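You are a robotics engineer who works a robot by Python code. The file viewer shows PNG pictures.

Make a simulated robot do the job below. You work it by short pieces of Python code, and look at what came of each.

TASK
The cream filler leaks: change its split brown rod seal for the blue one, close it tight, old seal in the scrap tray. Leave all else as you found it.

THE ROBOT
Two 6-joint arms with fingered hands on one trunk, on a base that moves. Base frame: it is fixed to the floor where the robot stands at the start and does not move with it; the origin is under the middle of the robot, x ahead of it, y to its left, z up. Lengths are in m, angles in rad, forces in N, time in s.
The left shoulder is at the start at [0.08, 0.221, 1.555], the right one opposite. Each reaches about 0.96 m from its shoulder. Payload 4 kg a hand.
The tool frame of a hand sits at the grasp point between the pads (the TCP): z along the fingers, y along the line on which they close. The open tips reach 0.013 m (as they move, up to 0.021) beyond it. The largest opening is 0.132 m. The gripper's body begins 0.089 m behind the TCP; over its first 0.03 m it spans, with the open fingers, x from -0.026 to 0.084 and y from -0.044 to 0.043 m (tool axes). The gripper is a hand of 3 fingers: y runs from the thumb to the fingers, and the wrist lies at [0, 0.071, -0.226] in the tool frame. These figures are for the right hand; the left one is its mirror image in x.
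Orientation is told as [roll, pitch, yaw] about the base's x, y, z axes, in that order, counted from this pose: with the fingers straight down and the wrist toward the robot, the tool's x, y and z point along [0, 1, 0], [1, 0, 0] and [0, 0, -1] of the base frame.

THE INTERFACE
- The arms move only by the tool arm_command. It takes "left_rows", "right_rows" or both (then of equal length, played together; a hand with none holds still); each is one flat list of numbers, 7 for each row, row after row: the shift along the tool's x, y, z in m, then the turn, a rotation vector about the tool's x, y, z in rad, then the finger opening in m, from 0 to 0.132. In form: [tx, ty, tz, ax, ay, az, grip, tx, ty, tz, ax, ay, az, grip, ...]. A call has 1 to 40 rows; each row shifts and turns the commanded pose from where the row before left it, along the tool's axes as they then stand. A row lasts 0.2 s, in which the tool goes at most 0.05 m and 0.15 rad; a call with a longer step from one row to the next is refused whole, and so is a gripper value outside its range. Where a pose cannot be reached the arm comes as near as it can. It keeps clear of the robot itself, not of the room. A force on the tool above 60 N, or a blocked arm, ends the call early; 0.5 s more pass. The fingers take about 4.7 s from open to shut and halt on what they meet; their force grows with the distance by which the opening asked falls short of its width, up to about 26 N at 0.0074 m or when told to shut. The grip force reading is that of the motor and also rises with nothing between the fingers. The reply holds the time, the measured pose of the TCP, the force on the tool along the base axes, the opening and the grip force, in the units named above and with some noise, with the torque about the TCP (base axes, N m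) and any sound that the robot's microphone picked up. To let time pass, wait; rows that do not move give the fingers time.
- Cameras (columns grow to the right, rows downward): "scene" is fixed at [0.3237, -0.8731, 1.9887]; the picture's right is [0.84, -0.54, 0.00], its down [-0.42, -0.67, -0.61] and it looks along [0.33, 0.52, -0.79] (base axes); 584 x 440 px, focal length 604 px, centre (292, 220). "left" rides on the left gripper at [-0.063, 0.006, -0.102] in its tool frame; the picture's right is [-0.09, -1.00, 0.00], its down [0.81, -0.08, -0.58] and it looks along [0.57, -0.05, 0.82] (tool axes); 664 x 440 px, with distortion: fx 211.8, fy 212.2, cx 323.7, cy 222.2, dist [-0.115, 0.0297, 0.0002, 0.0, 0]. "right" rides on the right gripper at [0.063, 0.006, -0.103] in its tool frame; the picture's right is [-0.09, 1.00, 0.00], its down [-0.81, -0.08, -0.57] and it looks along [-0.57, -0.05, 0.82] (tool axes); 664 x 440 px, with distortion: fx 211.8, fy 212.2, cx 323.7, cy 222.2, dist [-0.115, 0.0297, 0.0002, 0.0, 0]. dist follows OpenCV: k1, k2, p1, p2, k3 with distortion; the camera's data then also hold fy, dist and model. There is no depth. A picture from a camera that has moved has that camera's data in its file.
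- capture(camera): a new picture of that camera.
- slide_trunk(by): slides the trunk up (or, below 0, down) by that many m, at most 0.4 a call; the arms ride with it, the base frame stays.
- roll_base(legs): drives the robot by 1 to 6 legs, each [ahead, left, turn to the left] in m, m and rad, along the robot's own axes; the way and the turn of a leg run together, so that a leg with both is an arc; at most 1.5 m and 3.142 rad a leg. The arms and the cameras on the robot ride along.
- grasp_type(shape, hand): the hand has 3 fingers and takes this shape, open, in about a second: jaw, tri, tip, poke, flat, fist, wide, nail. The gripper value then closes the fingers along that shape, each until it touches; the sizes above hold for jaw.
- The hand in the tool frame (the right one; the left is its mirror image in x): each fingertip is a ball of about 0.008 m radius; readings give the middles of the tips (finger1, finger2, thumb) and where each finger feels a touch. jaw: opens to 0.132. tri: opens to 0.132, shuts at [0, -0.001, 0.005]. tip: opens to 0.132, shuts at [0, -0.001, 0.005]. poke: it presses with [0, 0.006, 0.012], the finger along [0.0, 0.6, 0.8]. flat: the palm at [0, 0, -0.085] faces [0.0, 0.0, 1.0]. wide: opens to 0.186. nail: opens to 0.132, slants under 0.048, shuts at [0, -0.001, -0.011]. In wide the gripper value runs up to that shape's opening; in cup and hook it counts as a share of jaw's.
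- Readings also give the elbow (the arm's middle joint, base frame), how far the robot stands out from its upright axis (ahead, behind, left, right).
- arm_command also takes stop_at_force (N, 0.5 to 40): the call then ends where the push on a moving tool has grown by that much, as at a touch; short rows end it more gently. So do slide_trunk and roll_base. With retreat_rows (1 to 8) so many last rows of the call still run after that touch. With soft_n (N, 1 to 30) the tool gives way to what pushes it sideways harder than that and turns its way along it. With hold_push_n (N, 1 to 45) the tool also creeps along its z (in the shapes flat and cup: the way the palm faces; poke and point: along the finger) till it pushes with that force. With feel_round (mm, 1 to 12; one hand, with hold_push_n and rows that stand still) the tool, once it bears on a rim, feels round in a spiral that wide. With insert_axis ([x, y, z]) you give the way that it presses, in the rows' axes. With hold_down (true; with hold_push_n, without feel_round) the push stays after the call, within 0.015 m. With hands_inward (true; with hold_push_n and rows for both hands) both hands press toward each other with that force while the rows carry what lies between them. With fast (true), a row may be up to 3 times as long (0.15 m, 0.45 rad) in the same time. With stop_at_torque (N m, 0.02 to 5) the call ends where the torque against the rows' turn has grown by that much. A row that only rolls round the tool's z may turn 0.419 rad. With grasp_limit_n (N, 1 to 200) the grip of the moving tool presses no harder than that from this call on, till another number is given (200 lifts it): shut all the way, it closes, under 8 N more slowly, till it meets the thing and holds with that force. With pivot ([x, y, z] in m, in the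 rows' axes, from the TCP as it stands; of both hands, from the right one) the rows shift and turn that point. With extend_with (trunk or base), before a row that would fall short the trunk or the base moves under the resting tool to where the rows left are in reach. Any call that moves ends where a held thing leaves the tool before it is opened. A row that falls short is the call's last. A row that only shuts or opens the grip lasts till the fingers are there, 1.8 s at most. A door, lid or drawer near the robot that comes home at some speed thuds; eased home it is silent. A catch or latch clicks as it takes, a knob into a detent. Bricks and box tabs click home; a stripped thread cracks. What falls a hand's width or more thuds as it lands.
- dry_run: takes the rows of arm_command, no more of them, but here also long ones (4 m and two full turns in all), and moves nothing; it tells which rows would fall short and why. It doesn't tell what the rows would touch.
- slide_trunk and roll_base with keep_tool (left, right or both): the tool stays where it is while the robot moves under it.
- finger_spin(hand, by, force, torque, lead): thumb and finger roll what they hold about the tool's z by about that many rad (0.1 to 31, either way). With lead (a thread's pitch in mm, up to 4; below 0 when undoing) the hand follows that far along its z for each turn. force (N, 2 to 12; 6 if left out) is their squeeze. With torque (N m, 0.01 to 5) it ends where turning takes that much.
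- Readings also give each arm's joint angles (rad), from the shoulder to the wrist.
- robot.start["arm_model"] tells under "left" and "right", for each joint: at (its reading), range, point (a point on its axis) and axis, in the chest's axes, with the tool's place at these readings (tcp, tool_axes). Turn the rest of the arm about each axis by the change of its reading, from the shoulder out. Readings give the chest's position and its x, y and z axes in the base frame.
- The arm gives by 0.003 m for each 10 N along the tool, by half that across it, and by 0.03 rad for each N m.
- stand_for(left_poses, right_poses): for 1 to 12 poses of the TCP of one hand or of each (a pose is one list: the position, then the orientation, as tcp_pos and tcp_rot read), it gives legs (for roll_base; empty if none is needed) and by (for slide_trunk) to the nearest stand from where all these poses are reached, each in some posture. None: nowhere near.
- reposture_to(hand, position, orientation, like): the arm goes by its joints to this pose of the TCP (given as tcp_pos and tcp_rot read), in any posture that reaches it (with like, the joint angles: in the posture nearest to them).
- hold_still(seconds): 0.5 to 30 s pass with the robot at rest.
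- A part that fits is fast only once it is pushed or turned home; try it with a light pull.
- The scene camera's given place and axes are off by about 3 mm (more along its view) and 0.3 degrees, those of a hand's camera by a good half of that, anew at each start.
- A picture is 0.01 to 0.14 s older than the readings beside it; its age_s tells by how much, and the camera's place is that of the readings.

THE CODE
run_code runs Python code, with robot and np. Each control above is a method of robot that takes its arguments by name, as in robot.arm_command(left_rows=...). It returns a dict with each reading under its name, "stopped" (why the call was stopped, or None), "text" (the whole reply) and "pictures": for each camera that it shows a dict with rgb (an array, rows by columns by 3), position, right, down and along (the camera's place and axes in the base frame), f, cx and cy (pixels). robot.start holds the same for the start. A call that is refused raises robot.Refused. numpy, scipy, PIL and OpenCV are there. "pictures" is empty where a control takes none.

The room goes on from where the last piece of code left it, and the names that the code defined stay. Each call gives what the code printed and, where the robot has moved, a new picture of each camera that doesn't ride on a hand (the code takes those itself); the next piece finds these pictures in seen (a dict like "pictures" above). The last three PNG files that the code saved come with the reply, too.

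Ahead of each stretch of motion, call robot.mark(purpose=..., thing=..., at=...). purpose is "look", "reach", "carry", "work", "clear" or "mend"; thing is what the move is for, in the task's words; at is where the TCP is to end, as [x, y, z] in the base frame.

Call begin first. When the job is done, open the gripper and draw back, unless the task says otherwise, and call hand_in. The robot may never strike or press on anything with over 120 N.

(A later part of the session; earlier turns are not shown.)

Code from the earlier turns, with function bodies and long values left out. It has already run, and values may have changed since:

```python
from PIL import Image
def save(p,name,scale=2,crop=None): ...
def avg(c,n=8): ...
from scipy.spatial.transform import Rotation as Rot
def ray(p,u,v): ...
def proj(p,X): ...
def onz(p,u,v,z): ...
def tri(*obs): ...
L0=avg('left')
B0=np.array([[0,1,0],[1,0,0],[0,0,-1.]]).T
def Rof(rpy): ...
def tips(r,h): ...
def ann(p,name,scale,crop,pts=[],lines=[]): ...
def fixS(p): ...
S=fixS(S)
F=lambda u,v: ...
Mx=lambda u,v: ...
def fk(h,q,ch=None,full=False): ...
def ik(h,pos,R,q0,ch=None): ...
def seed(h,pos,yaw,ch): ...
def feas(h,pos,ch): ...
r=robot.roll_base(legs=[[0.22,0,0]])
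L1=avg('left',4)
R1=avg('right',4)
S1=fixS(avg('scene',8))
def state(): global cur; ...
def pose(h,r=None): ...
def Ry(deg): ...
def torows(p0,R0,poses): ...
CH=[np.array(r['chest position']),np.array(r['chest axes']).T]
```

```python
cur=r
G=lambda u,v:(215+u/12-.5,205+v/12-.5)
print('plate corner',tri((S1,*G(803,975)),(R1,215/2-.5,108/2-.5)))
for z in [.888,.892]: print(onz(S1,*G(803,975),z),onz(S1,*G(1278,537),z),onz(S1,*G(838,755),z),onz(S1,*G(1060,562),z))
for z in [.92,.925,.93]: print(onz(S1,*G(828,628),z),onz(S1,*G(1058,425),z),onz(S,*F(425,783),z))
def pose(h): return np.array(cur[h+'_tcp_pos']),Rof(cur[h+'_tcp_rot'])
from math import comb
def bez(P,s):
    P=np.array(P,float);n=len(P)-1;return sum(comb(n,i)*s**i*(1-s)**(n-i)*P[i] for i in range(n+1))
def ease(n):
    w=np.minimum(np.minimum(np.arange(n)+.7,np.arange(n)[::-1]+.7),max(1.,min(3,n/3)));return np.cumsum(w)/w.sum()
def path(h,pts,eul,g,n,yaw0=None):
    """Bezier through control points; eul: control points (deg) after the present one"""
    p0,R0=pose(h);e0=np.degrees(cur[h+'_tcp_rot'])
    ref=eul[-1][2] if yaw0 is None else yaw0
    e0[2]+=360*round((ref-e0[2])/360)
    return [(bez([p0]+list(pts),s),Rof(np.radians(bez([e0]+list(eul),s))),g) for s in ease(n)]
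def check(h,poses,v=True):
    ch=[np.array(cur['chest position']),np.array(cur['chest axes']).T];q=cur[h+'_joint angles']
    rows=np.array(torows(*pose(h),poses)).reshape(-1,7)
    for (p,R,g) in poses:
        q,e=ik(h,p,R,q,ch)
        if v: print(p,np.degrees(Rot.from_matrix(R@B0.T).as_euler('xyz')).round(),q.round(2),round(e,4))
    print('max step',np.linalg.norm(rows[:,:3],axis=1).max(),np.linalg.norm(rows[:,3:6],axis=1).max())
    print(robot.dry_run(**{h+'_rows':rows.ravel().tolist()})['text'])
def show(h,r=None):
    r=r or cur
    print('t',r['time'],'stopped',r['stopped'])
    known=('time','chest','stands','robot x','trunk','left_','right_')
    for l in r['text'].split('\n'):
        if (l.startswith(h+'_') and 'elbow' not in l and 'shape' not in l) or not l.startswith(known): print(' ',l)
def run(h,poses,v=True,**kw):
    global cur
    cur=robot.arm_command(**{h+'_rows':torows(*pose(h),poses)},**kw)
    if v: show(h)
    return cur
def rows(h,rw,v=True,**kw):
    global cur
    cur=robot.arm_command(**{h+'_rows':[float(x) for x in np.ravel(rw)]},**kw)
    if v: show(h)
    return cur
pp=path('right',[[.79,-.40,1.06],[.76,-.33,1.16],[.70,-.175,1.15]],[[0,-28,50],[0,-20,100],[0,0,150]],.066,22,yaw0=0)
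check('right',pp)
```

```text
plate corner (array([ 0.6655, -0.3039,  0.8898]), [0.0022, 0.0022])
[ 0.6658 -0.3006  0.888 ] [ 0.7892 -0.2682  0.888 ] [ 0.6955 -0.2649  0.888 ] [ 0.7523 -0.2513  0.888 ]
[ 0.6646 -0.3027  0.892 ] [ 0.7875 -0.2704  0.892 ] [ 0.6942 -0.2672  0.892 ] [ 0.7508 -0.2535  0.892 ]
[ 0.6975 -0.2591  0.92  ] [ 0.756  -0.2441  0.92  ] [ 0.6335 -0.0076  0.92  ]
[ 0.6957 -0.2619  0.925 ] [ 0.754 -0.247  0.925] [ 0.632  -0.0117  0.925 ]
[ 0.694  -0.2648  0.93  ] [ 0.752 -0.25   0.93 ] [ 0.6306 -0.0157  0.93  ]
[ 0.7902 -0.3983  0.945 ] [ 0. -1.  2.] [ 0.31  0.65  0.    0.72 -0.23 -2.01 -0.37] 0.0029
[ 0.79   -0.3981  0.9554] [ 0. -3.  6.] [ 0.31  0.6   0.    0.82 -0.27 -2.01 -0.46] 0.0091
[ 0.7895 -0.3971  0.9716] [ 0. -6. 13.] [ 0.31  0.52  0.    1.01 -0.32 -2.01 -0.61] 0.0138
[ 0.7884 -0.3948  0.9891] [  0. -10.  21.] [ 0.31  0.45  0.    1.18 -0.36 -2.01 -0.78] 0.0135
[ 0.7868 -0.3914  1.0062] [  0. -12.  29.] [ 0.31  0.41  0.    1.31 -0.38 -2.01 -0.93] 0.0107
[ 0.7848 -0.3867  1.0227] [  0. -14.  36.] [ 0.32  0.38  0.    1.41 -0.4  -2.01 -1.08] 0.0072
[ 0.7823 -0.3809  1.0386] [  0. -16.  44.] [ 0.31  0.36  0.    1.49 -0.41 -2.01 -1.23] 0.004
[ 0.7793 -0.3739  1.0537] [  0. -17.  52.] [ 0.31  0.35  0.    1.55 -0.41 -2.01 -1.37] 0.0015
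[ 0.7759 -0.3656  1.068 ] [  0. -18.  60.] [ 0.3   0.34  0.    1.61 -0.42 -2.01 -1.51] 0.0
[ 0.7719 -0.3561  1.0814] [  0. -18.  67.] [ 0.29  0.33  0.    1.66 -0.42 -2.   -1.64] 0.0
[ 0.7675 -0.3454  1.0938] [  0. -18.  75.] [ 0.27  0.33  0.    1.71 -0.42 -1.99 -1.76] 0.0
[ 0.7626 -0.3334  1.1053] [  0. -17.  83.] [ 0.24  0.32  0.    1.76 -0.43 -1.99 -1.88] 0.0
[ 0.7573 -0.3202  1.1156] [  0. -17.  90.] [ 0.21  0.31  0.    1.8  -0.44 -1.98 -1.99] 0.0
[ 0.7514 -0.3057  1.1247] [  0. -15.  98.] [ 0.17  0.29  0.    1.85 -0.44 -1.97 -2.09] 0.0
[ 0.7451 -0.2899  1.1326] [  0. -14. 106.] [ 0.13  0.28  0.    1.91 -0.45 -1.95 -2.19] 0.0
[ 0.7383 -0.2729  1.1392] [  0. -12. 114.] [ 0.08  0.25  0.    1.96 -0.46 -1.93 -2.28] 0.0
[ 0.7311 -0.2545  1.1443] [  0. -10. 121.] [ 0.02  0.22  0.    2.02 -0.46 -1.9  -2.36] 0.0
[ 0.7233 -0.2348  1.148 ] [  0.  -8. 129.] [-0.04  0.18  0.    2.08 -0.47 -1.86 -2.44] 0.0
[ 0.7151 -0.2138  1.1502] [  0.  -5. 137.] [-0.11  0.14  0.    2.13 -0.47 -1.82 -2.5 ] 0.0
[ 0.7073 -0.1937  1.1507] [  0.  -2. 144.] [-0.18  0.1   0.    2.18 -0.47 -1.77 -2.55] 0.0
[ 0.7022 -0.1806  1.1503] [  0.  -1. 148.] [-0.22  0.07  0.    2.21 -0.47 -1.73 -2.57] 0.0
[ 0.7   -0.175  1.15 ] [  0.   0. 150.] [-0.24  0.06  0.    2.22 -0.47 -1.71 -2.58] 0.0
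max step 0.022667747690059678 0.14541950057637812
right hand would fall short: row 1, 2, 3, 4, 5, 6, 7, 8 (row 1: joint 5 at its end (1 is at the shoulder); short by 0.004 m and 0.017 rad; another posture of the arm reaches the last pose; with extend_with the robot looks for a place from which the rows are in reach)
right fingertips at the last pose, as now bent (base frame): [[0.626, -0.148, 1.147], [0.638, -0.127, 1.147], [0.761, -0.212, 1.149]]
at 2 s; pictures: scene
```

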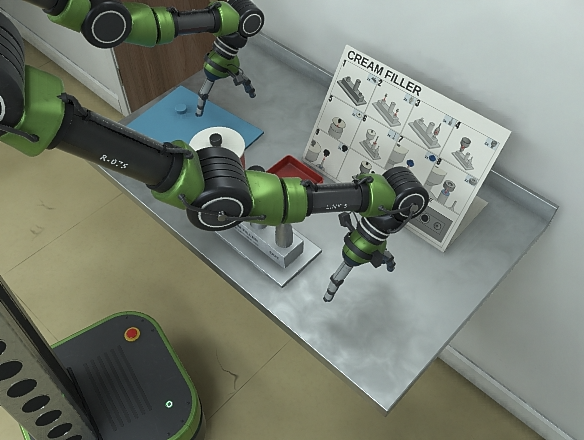

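```python
pp=path('right',[[.87,-.40,1.01],[.79,-.35,1.17],[.70,-.175,1.15]],[[0,-38,42],[0,-22,98],[0,0,150]],.066,22,yaw0=0)
check('right',pp)
d=robot.dry_run(right_rows=torows(*pose('right'),pp));print(d.keys())
if 'fall short' not in d['text']:
    robot.mark(purpose='reach',thing='knob of the cream filler',at=[0.697,-0.156,1.085])
    run('right',pp)
    R2=avg('right',4);save(R2,'r.png',2.5)
```

```text
[ 0.793  -0.3983  0.9432] [ 0. -1.  2.] [ 0.31  0.64  0.    0.73 -0.23 -2.01 -0.36] 0.0001
[ 0.7993 -0.3982  0.9497] [ 0. -4.  5.] [ 0.31  0.6   0.    0.84 -0.25 -2.01 -0.44] 0.0
[ 0.8076 -0.3975  0.9608] [ 0. -9. 11.] [ 0.31  0.54  0.    0.97 -0.28 -1.99 -0.56] 0.0
[ 0.8146 -0.3958  0.9742] [  0. -13.  18.] [ 0.31  0.5   0.    1.09 -0.29 -1.96 -0.69] 0.0
[ 0.8195 -0.3931  0.9884] [  0. -16.  25.] [ 0.32  0.47  0.    1.18 -0.3  -1.94 -0.83] 0.0
[ 0.8222 -0.3894  1.0032] [  0. -19.  33.] [ 0.32  0.45  0.    1.25 -0.31 -1.92 -0.97] 0.0
[ 0.823  -0.3845  1.0184] [  0. -21.  40.] [ 0.33  0.44  0.    1.31 -0.3  -1.91 -1.11] 0.0
[ 0.8219 -0.3785  1.0338] [  0. -22.  48.] [ 0.33  0.43  0.    1.37 -0.3  -1.91 -1.25] 0.0
[ 0.8191 -0.3713  1.0492] [  0. -23.  56.] [ 0.32  0.43  0.    1.42 -0.31 -1.91 -1.39] 0.0
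[ 0.8147 -0.3628  1.0642] [  0. -23.  63.] [ 0.31  0.43  0.    1.47 -0.31 -1.92 -1.52] 0.0
[ 0.8088 -0.3529  1.0788] [  0. -22.  71.] [ 0.3   0.42  0.    1.52 -0.33 -1.93 -1.66] 0.0
[ 0.8015 -0.3416  1.0927] [  0. -22.  79.] [ 0.27  0.41  0.    1.58 -0.34 -1.94 -1.79] 0.0
[ 0.7931 -0.3289  1.1057] [  0. -20.  87.] [ 0.24  0.4   0.    1.64 -0.36 -1.94 -1.91] 0.0
[ 0.7835 -0.3146  1.1175] [  0. -19.  95.] [ 0.2   0.38  0.    1.71 -0.38 -1.94 -2.03] 0.0
[ 0.7729 -0.2987  1.1279] [  0. -17. 104.] [ 0.16  0.35  0.    1.78 -0.4  -1.94 -2.15] 0.0
[ 0.7615 -0.2812  1.1367] [  0. -14. 112.] [ 0.11  0.31  0.    1.86 -0.42 -1.92 -2.25] 0.0
[ 0.7494 -0.262   1.1437] [  0. -12. 120.] [ 0.05  0.27  0.    1.95 -0.44 -1.9  -2.35] 0.0
[ 0.7366 -0.241   1.1486] [  0.  -9. 128.] [-0.02  0.22  0.    2.03 -0.45 -1.87 -2.43] 0.0
[ 0.7233 -0.2182  1.1513] [  0.  -6. 136.] [-0.09  0.17  0.    2.11 -0.46 -1.82 -2.5 ] 0.0
[ 0.7111 -0.196   1.1516] [  0.  -3. 144.] [-0.17  0.11  0.    2.17 -0.46 -1.77 -2.55] 0.0
[ 0.7032 -0.1813  1.1506] [  0.  -1. 148.] [-0.22  0.07  0.    2.21 -0.46 -1.73 -2.57] 0.0
[ 0.7   -0.175  1.15 ] [  0.   0. 150.] [-0.24  0.06  0.    2.22 -0.47 -1.71 -2.58] 0.0
max step 0.026534859746069506 0.15205013167091605
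every row is in reach
right fingertips at the last pose, as now bent (base frame): [[0.626, -0.147, 1.148], [0.638, -0.127, 1.148], [0.761, -0.212, 1.149]]
dict_keys(['stopped', 'text', 'every row is in reach', 'right fingertips at the last pose, as now bent (base frame)', 'pictures'])
Traceback (most recent call last):
  File "code11", line 7, in <module>
    run('right',pp)
    ~~~^^^^^^^^^^^^
  File "code10", line 35, in run
    cur=robot.arm_command(**{h+'_rows':torows(*pose(h),poses)},**kw)
Refused: row 18 steps farther than a row can; nothing moved
at 2 s; pictures: scene
```

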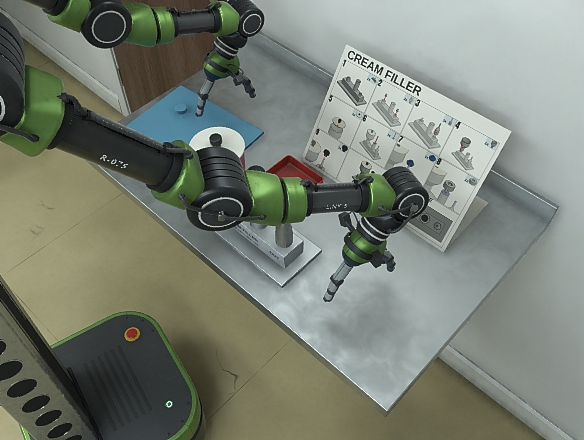

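```python
pp=path('right',[[.87,-.40,1.01],[.79,-.35,1.17],[.70,-.175,1.15]],[[0,-38,42],[0,-22,98],[0,0,150]],.066,24,yaw0=0)
robot.mark(purpose='reach',thing='knob of the cream filler',at=[0.697,-0.156,1.085])
run('right',pp)
R2=avg('right',4);save(R2,'r.png',2.5)
```

```text
t 7.7 stopped None
  right_tcp_pos: [0.6975, -0.174, 1.1514]
  right_tcp_rot: [0.002, -0.001, 2.615]
  right_contact_force: [-0.1, 0.3, -1.1]
  right_wrist_torque: [-0.03, 0.02, -0.01]
  right_finger_gap: 0.0651
  right_grip_force: 0.1
  right_fingertips: [[0.0122, 0.0417, 0.005], [-0.0119, 0.0406, 0.005], [-0.0005, -0.0415, 0.0034]]
  right_joint angles: [-0.241, 0.061, 0.0, 2.227, -0.471, -1.728, -2.585]
  right joints allow a turn about the tool's z of: [0.524, -0.349]
at 8 s; pictures: scene, r.png
```

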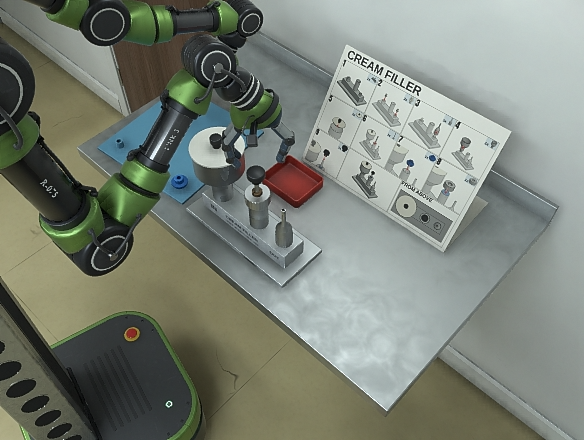

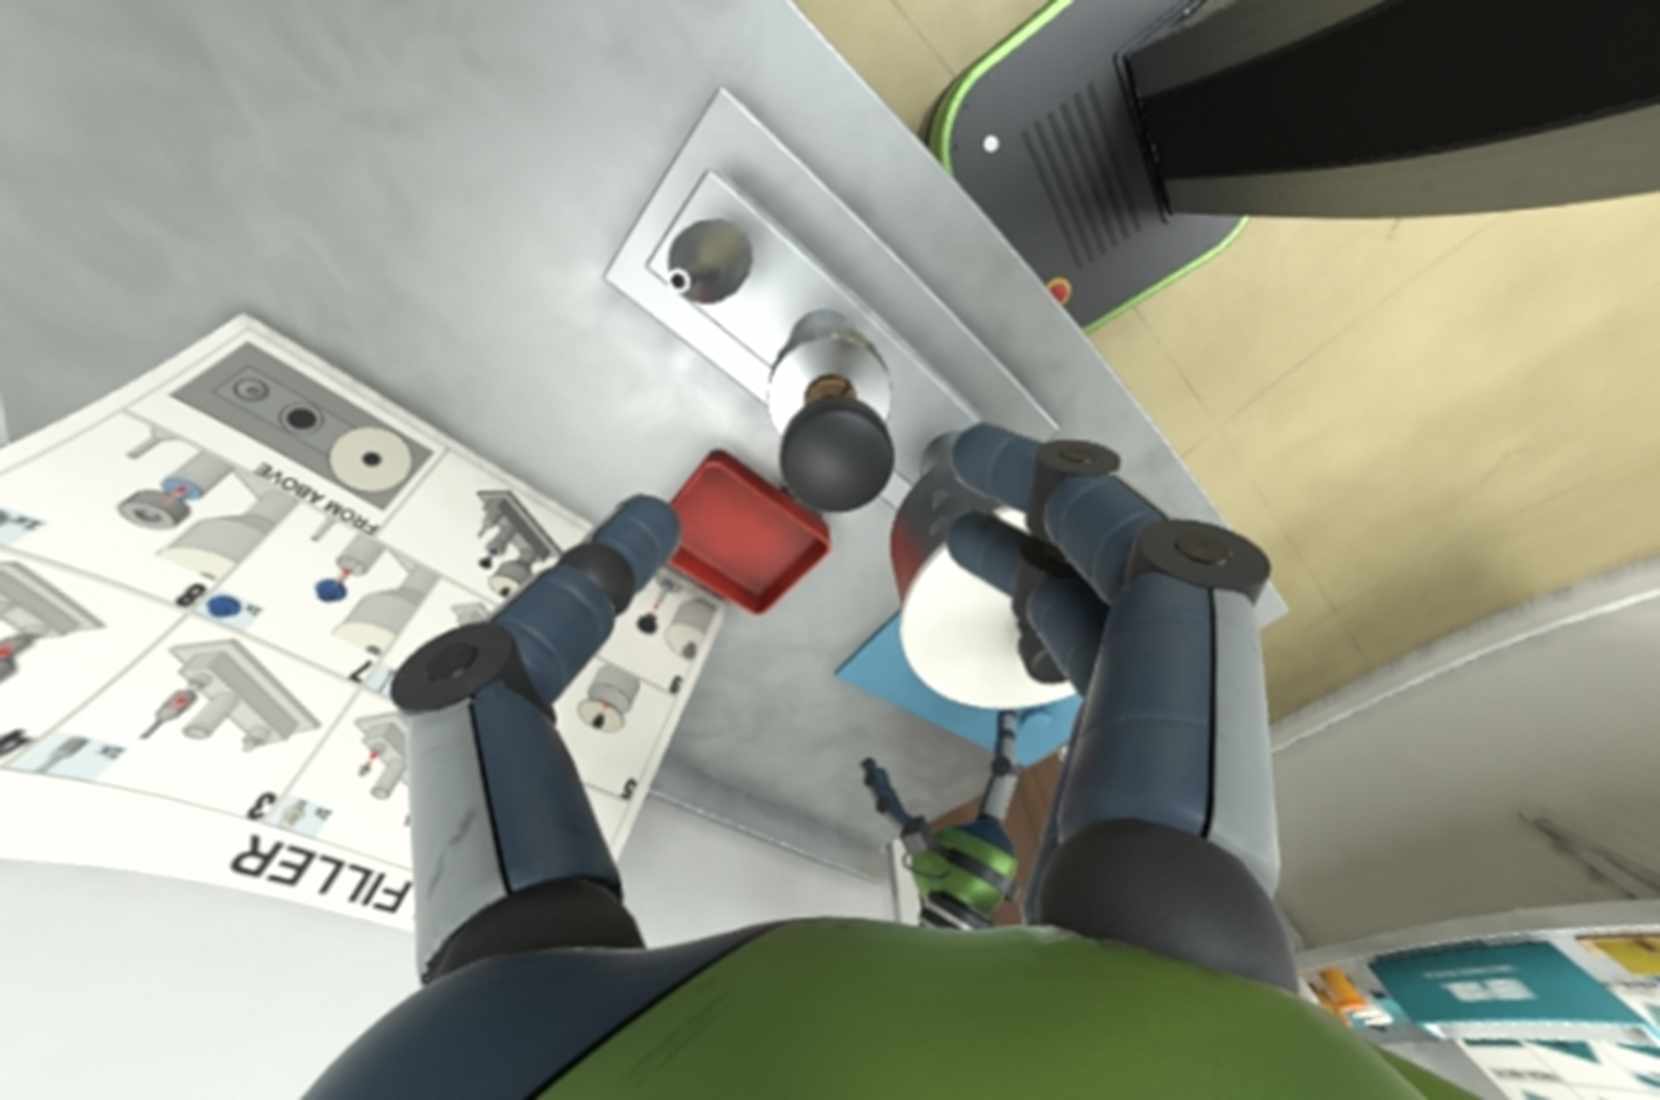

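```python
S2=fixS(avg('scene',8))
save(R2,'a.png',12,(290,110,390,215))
save(S2,'b.png',16,(230,155,305,255))
im=Image.fromarray(R2['rgb']).crop((0,115,300,340)).rotate(180).resize((1800,1350),Image.LANCZOS);im.save('c.png')
H=lambda u,v:(u/2.5-.5,v/2.5-.5)
print('nozzle',tri((S,*F(1235,952)),(R2,*H(679,280))))
print('plate',tri((S1,*G(803,975)),(R2,*H(723,89))),tri((S1,*G(1278,537)),(R2,*H(607,276))),tri((S,*F(265,935)),(R2,*H(1058,428))))
print('block',tri((S1,*G(828,628)),(R2,*H(709,171))),tri((S1,*G(1058,425)),(R2,*H(647,264))))
print('tray',tri((S,*F(1365,860)),(R2,*H(716,453))),tri((S,*F(1290,398)),(R2,*H(760,612))))
```

```text
nozzle (array([ 0.7142, -0.233 ,  1.0424]), [0.0001, 0.0001])
plate (array([ 0.6662, -0.2999,  0.8867]), [0.0, 0.0]) (array([ 0.788 , -0.2692,  0.8898]), [0.0005, 0.0005]) (array([ 0.591 , -0.0012,  0.8847]), [0.0009, 0.0009])
block (array([ 0.693 , -0.2674,  0.9343]), [0.0005, 0.0005]) (array([ 0.7491, -0.2541,  0.9371]), [0.0, 0.0])
tray (array([ 0.803 , -0.141 ,  0.9158]), [0.0025, 0.0025]) (array([ 0.8693, -0.0072,  0.9122]), [0.0017, 0.0017])
at 8 s; pictures: a.png, b.png, c.png
```

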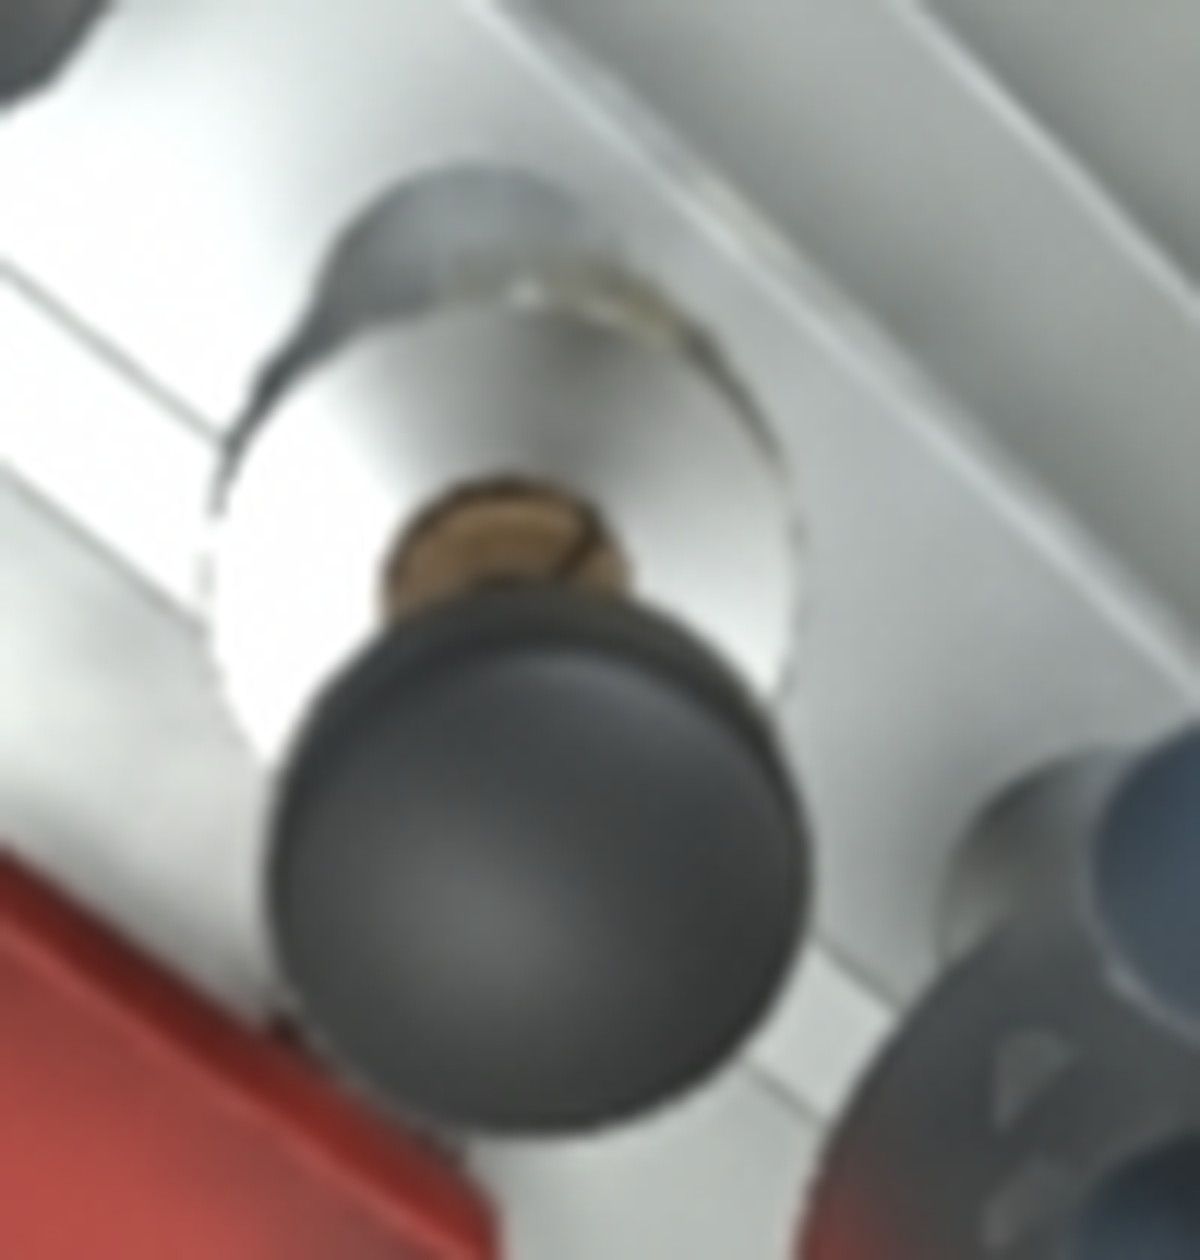

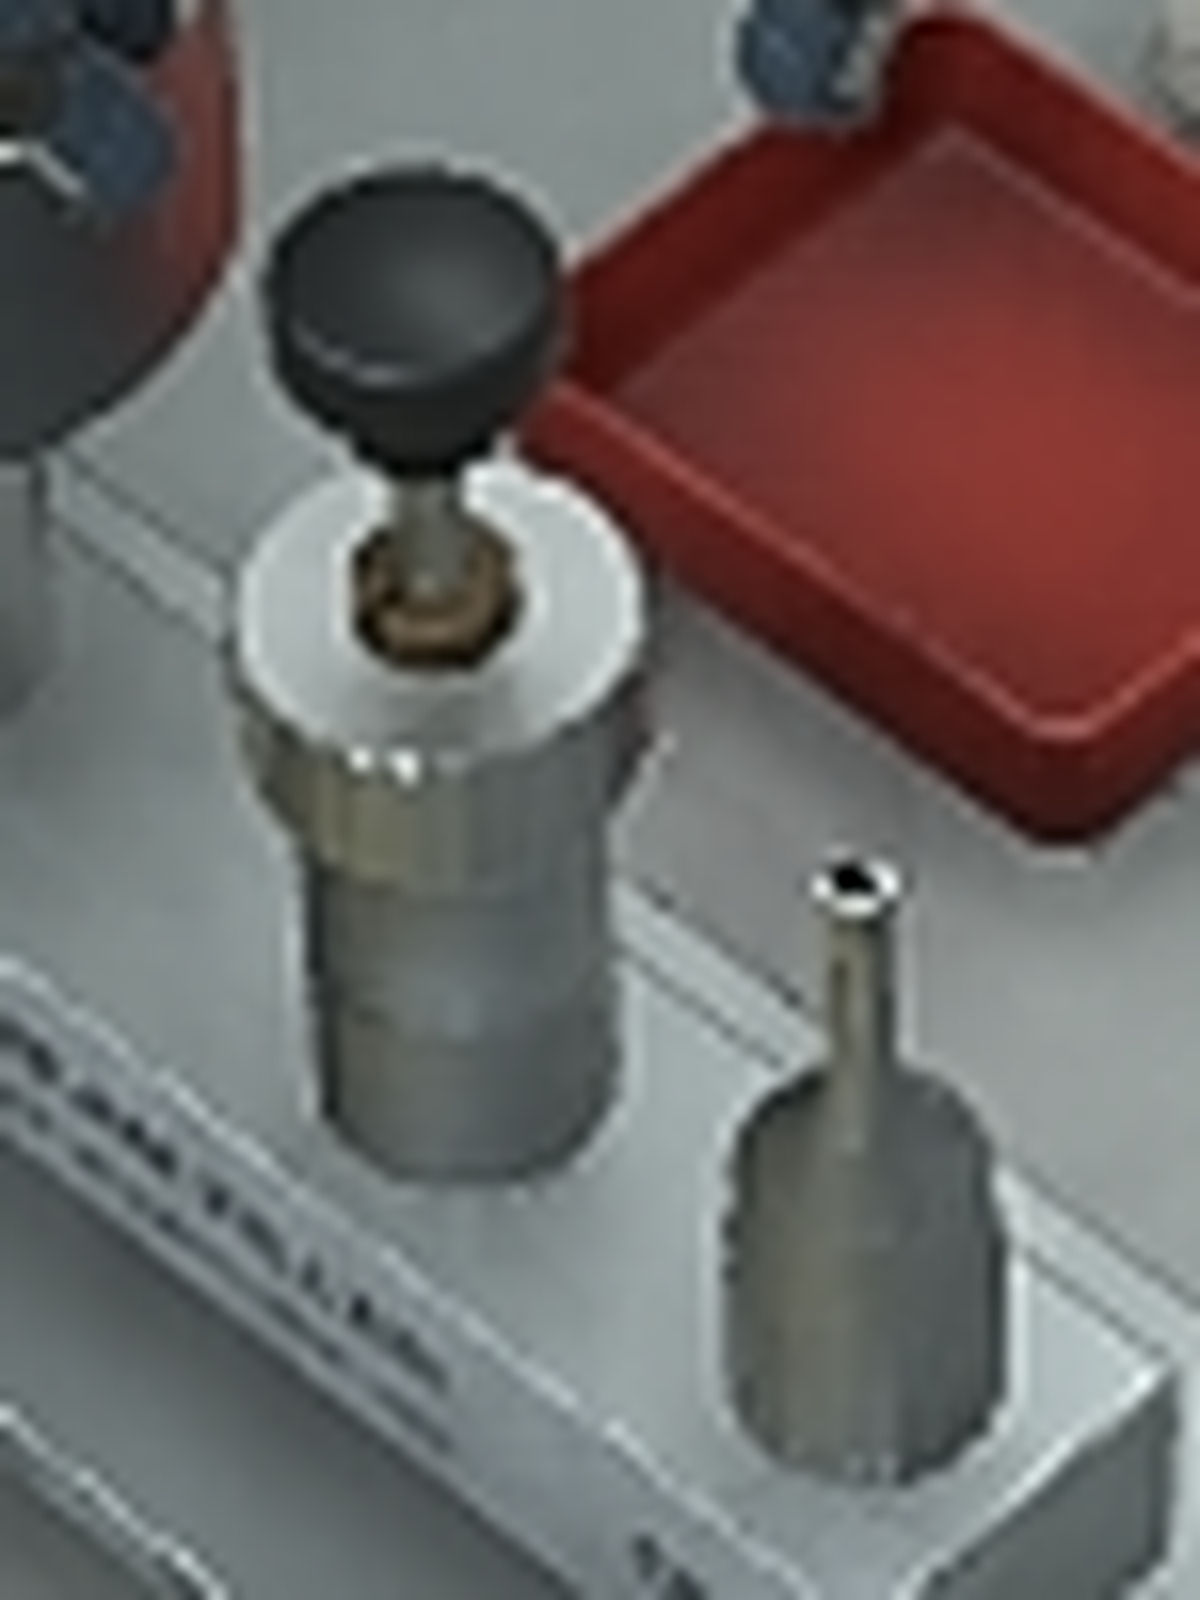

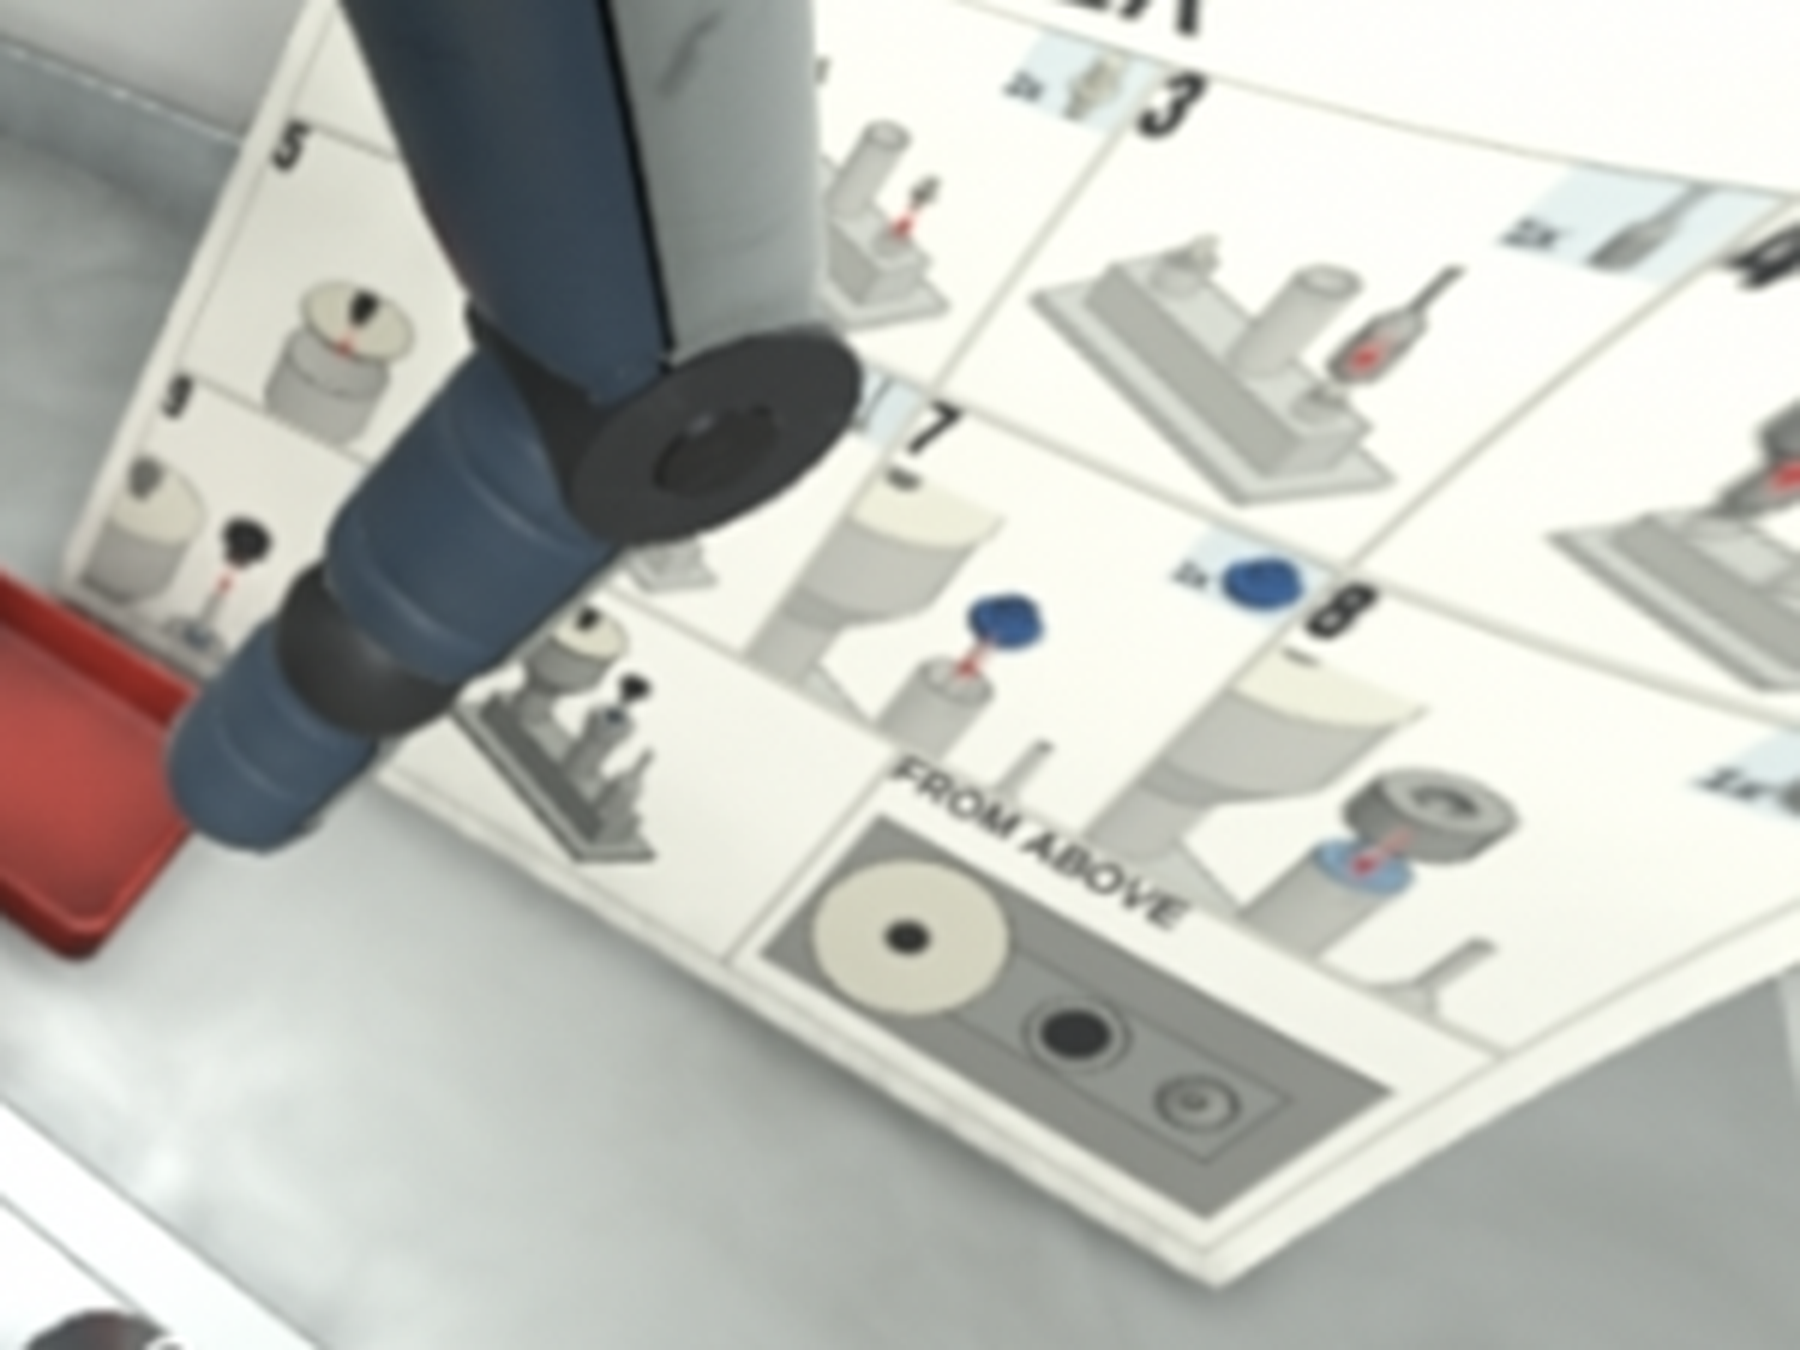

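```python
A=lambda u,v:(290+u/12-.5,110+v/12-.5)
Bq=lambda u,v:(230+u/16-.5,155+v/16-.5)
print('knob top',tri((S2,*Bq(413,280)),(R2,*A(542,888))))
print('cap top',tri((S2,*Bq(440,612)),(R2,*A(503,572))))
def circ(c,r,z=None):
    t=np.linspace(0,2*np.pi,49);return np.c_[c[0]+r*np.cos(t),c[1]+r*np.sin(t),np.full(49,c[2] if z is None else z)]
AX=np.array([.6950,-.1590])
mod=lambda AX:[circ(AX,.0185,1.097),circ(AX,.0185,1.083),circ(AX,.009,1.067),circ(AX,.027,1.031),circ(AX,.027,1.006),circ(AX,.021,.934),circ(AX,.01,1.037),circ([.6665,-.047],.059,1.087)]
ann(R2,'a.png',8,(290,110,450,290),lines=mod(AX));ann(S,'b.png',12,(180,120,305,240),lines=mod(AX))
```

```text
knob top (array([ 0.6951, -0.1614,  1.0989]), [0.0, 0.0])
cap top (array([ 0.6946, -0.1634,  1.0375]), [0.0, 0.0])
at 8 s; pictures: a.png, b.png
```

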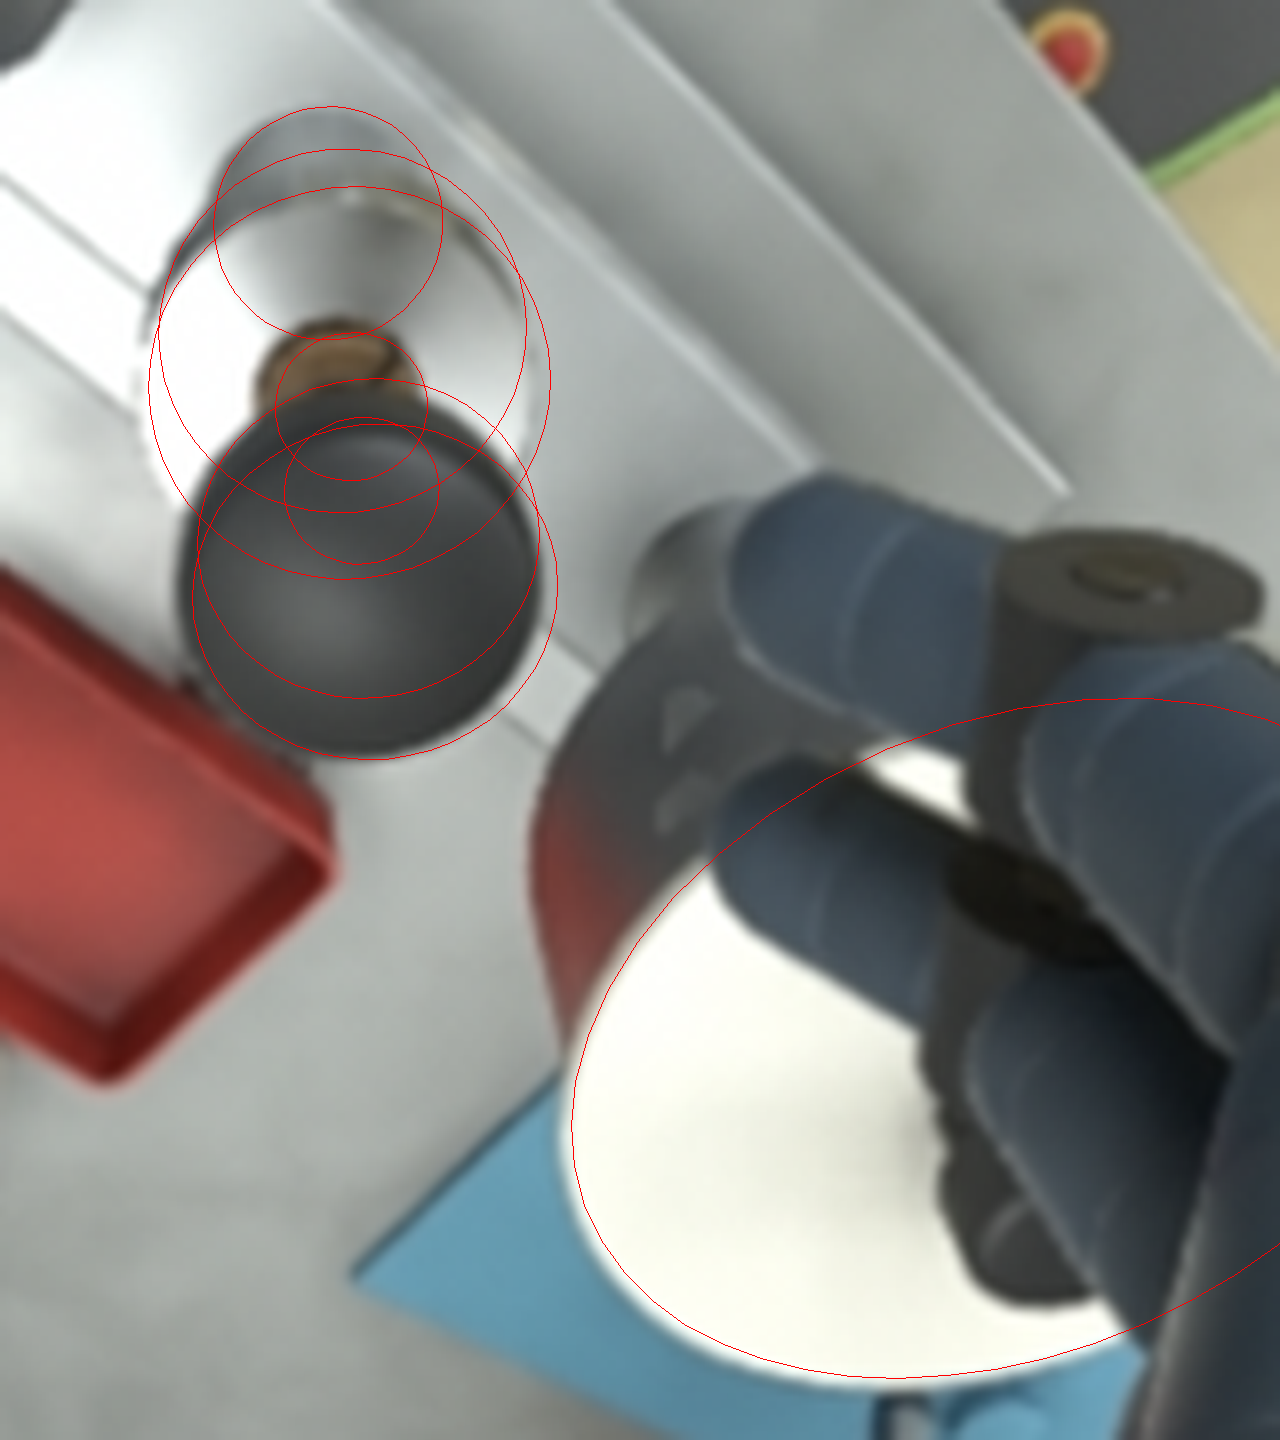

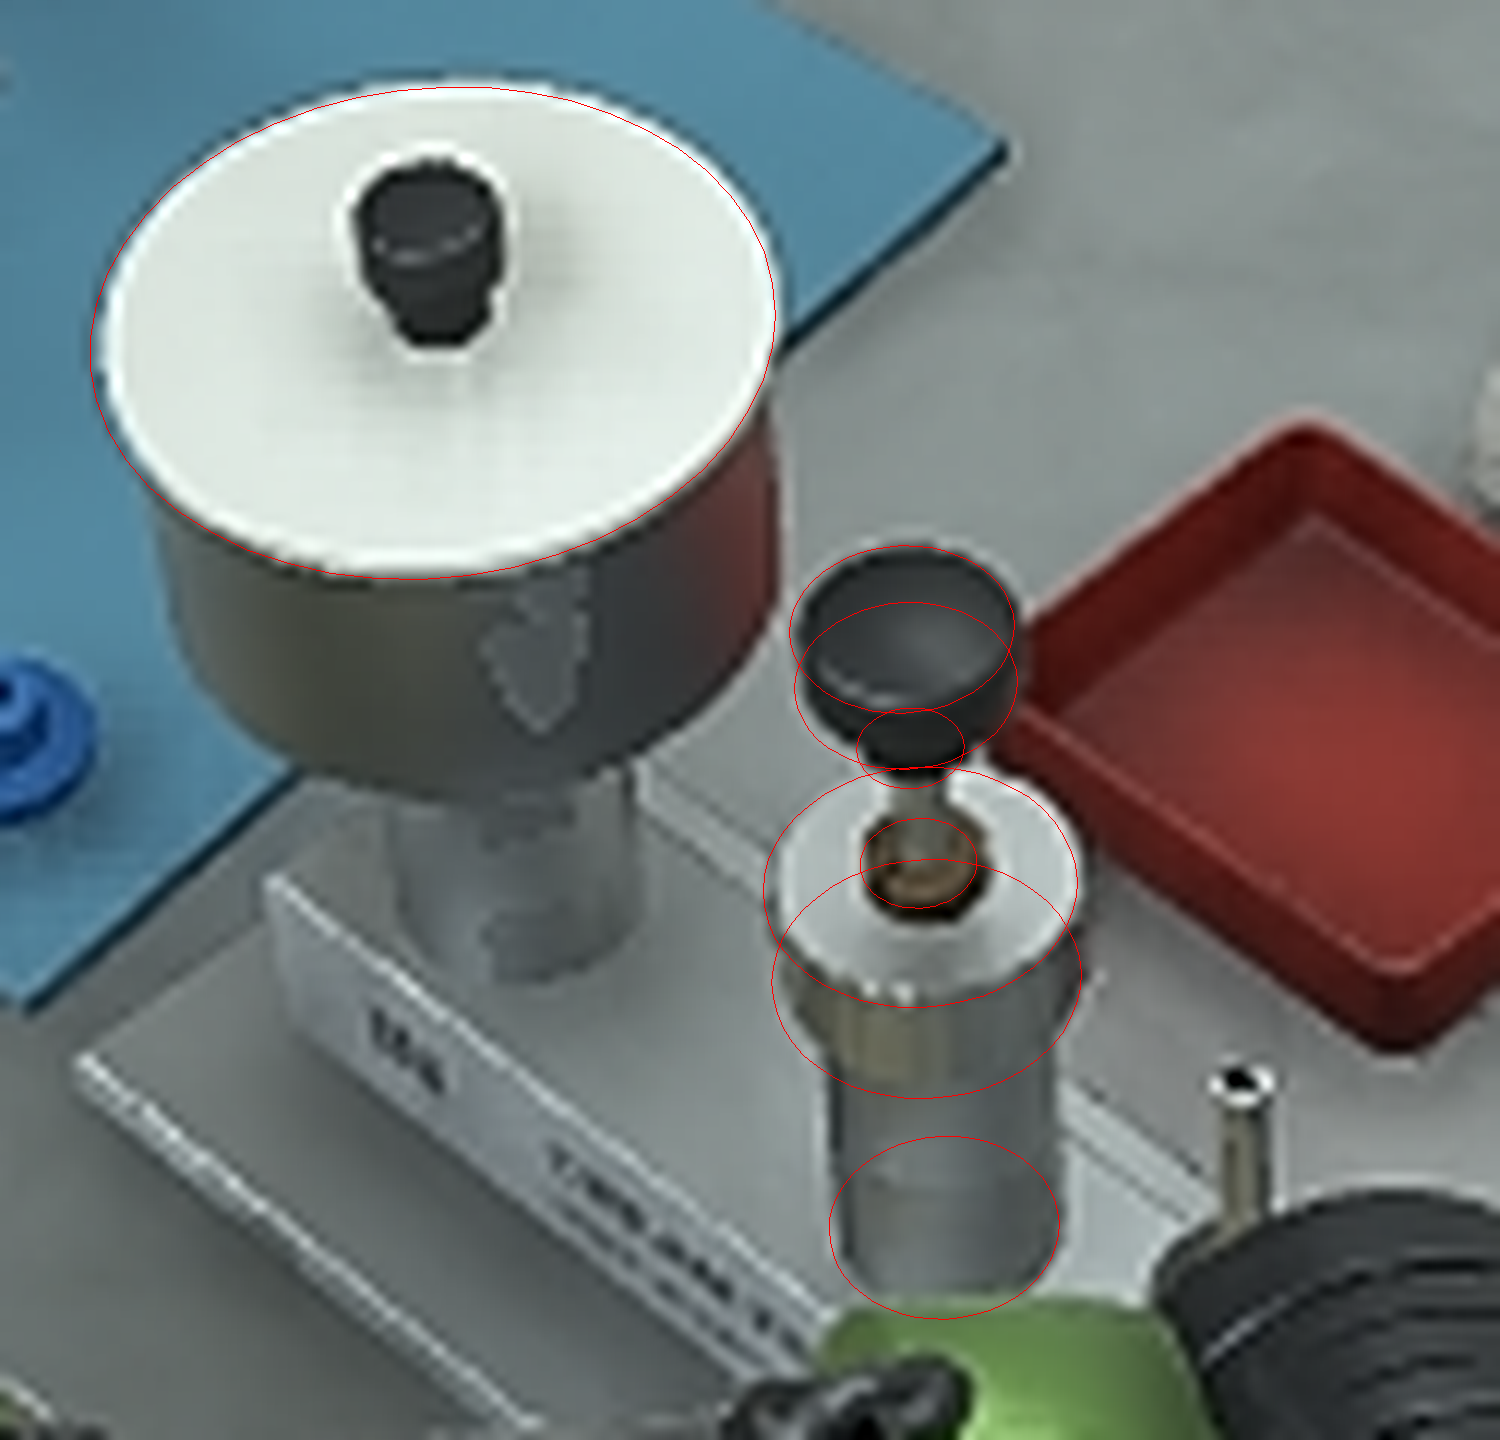

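```python
AX=np.array([.6955,-.161])
tk=np.r_[AX,1.095]+Ry(150)@[0,.0014,0]
robot.mark(purpose='reach',thing='knob of the cream filler',at=tk.tolist())
run('right',path('right',[tk+[0,0,.035],tk],[[0,0,150]],.056,6))
R3=avg('right',4)
ann(R3,'a.png',7,(230,120,430,290),pts=[tips(cur,'right')],lines=[circ(AX,.0185,1.098),circ(AX,.027,1.035)])
```

```text
t 9.5 stopped None
  right_tcp_pos: [0.6924, -0.161, 1.0966]
  right_tcp_rot: [-0.002, 0.004, 2.615]
  right_contact_force: [0.3, 0.5, 0.3]
  right_wrist_torque: [0.0, -0.01, 0.01]
  right_finger_gap: 0.0546
  right_grip_force: 0.2
  right_fingertips: [[0.0125, 0.0347, 0.0047], [-0.0115, 0.0354, 0.0054], [-0.0006, -0.0369, 0.0036]]
  right_joint angles: [-0.283, -0.024, 0.0, 2.136, -0.487, -1.578, -2.47]
  right joints allow a turn about the tool's z of: [0.698, -0.524]
at 10 s; pictures: scene, a.png
```

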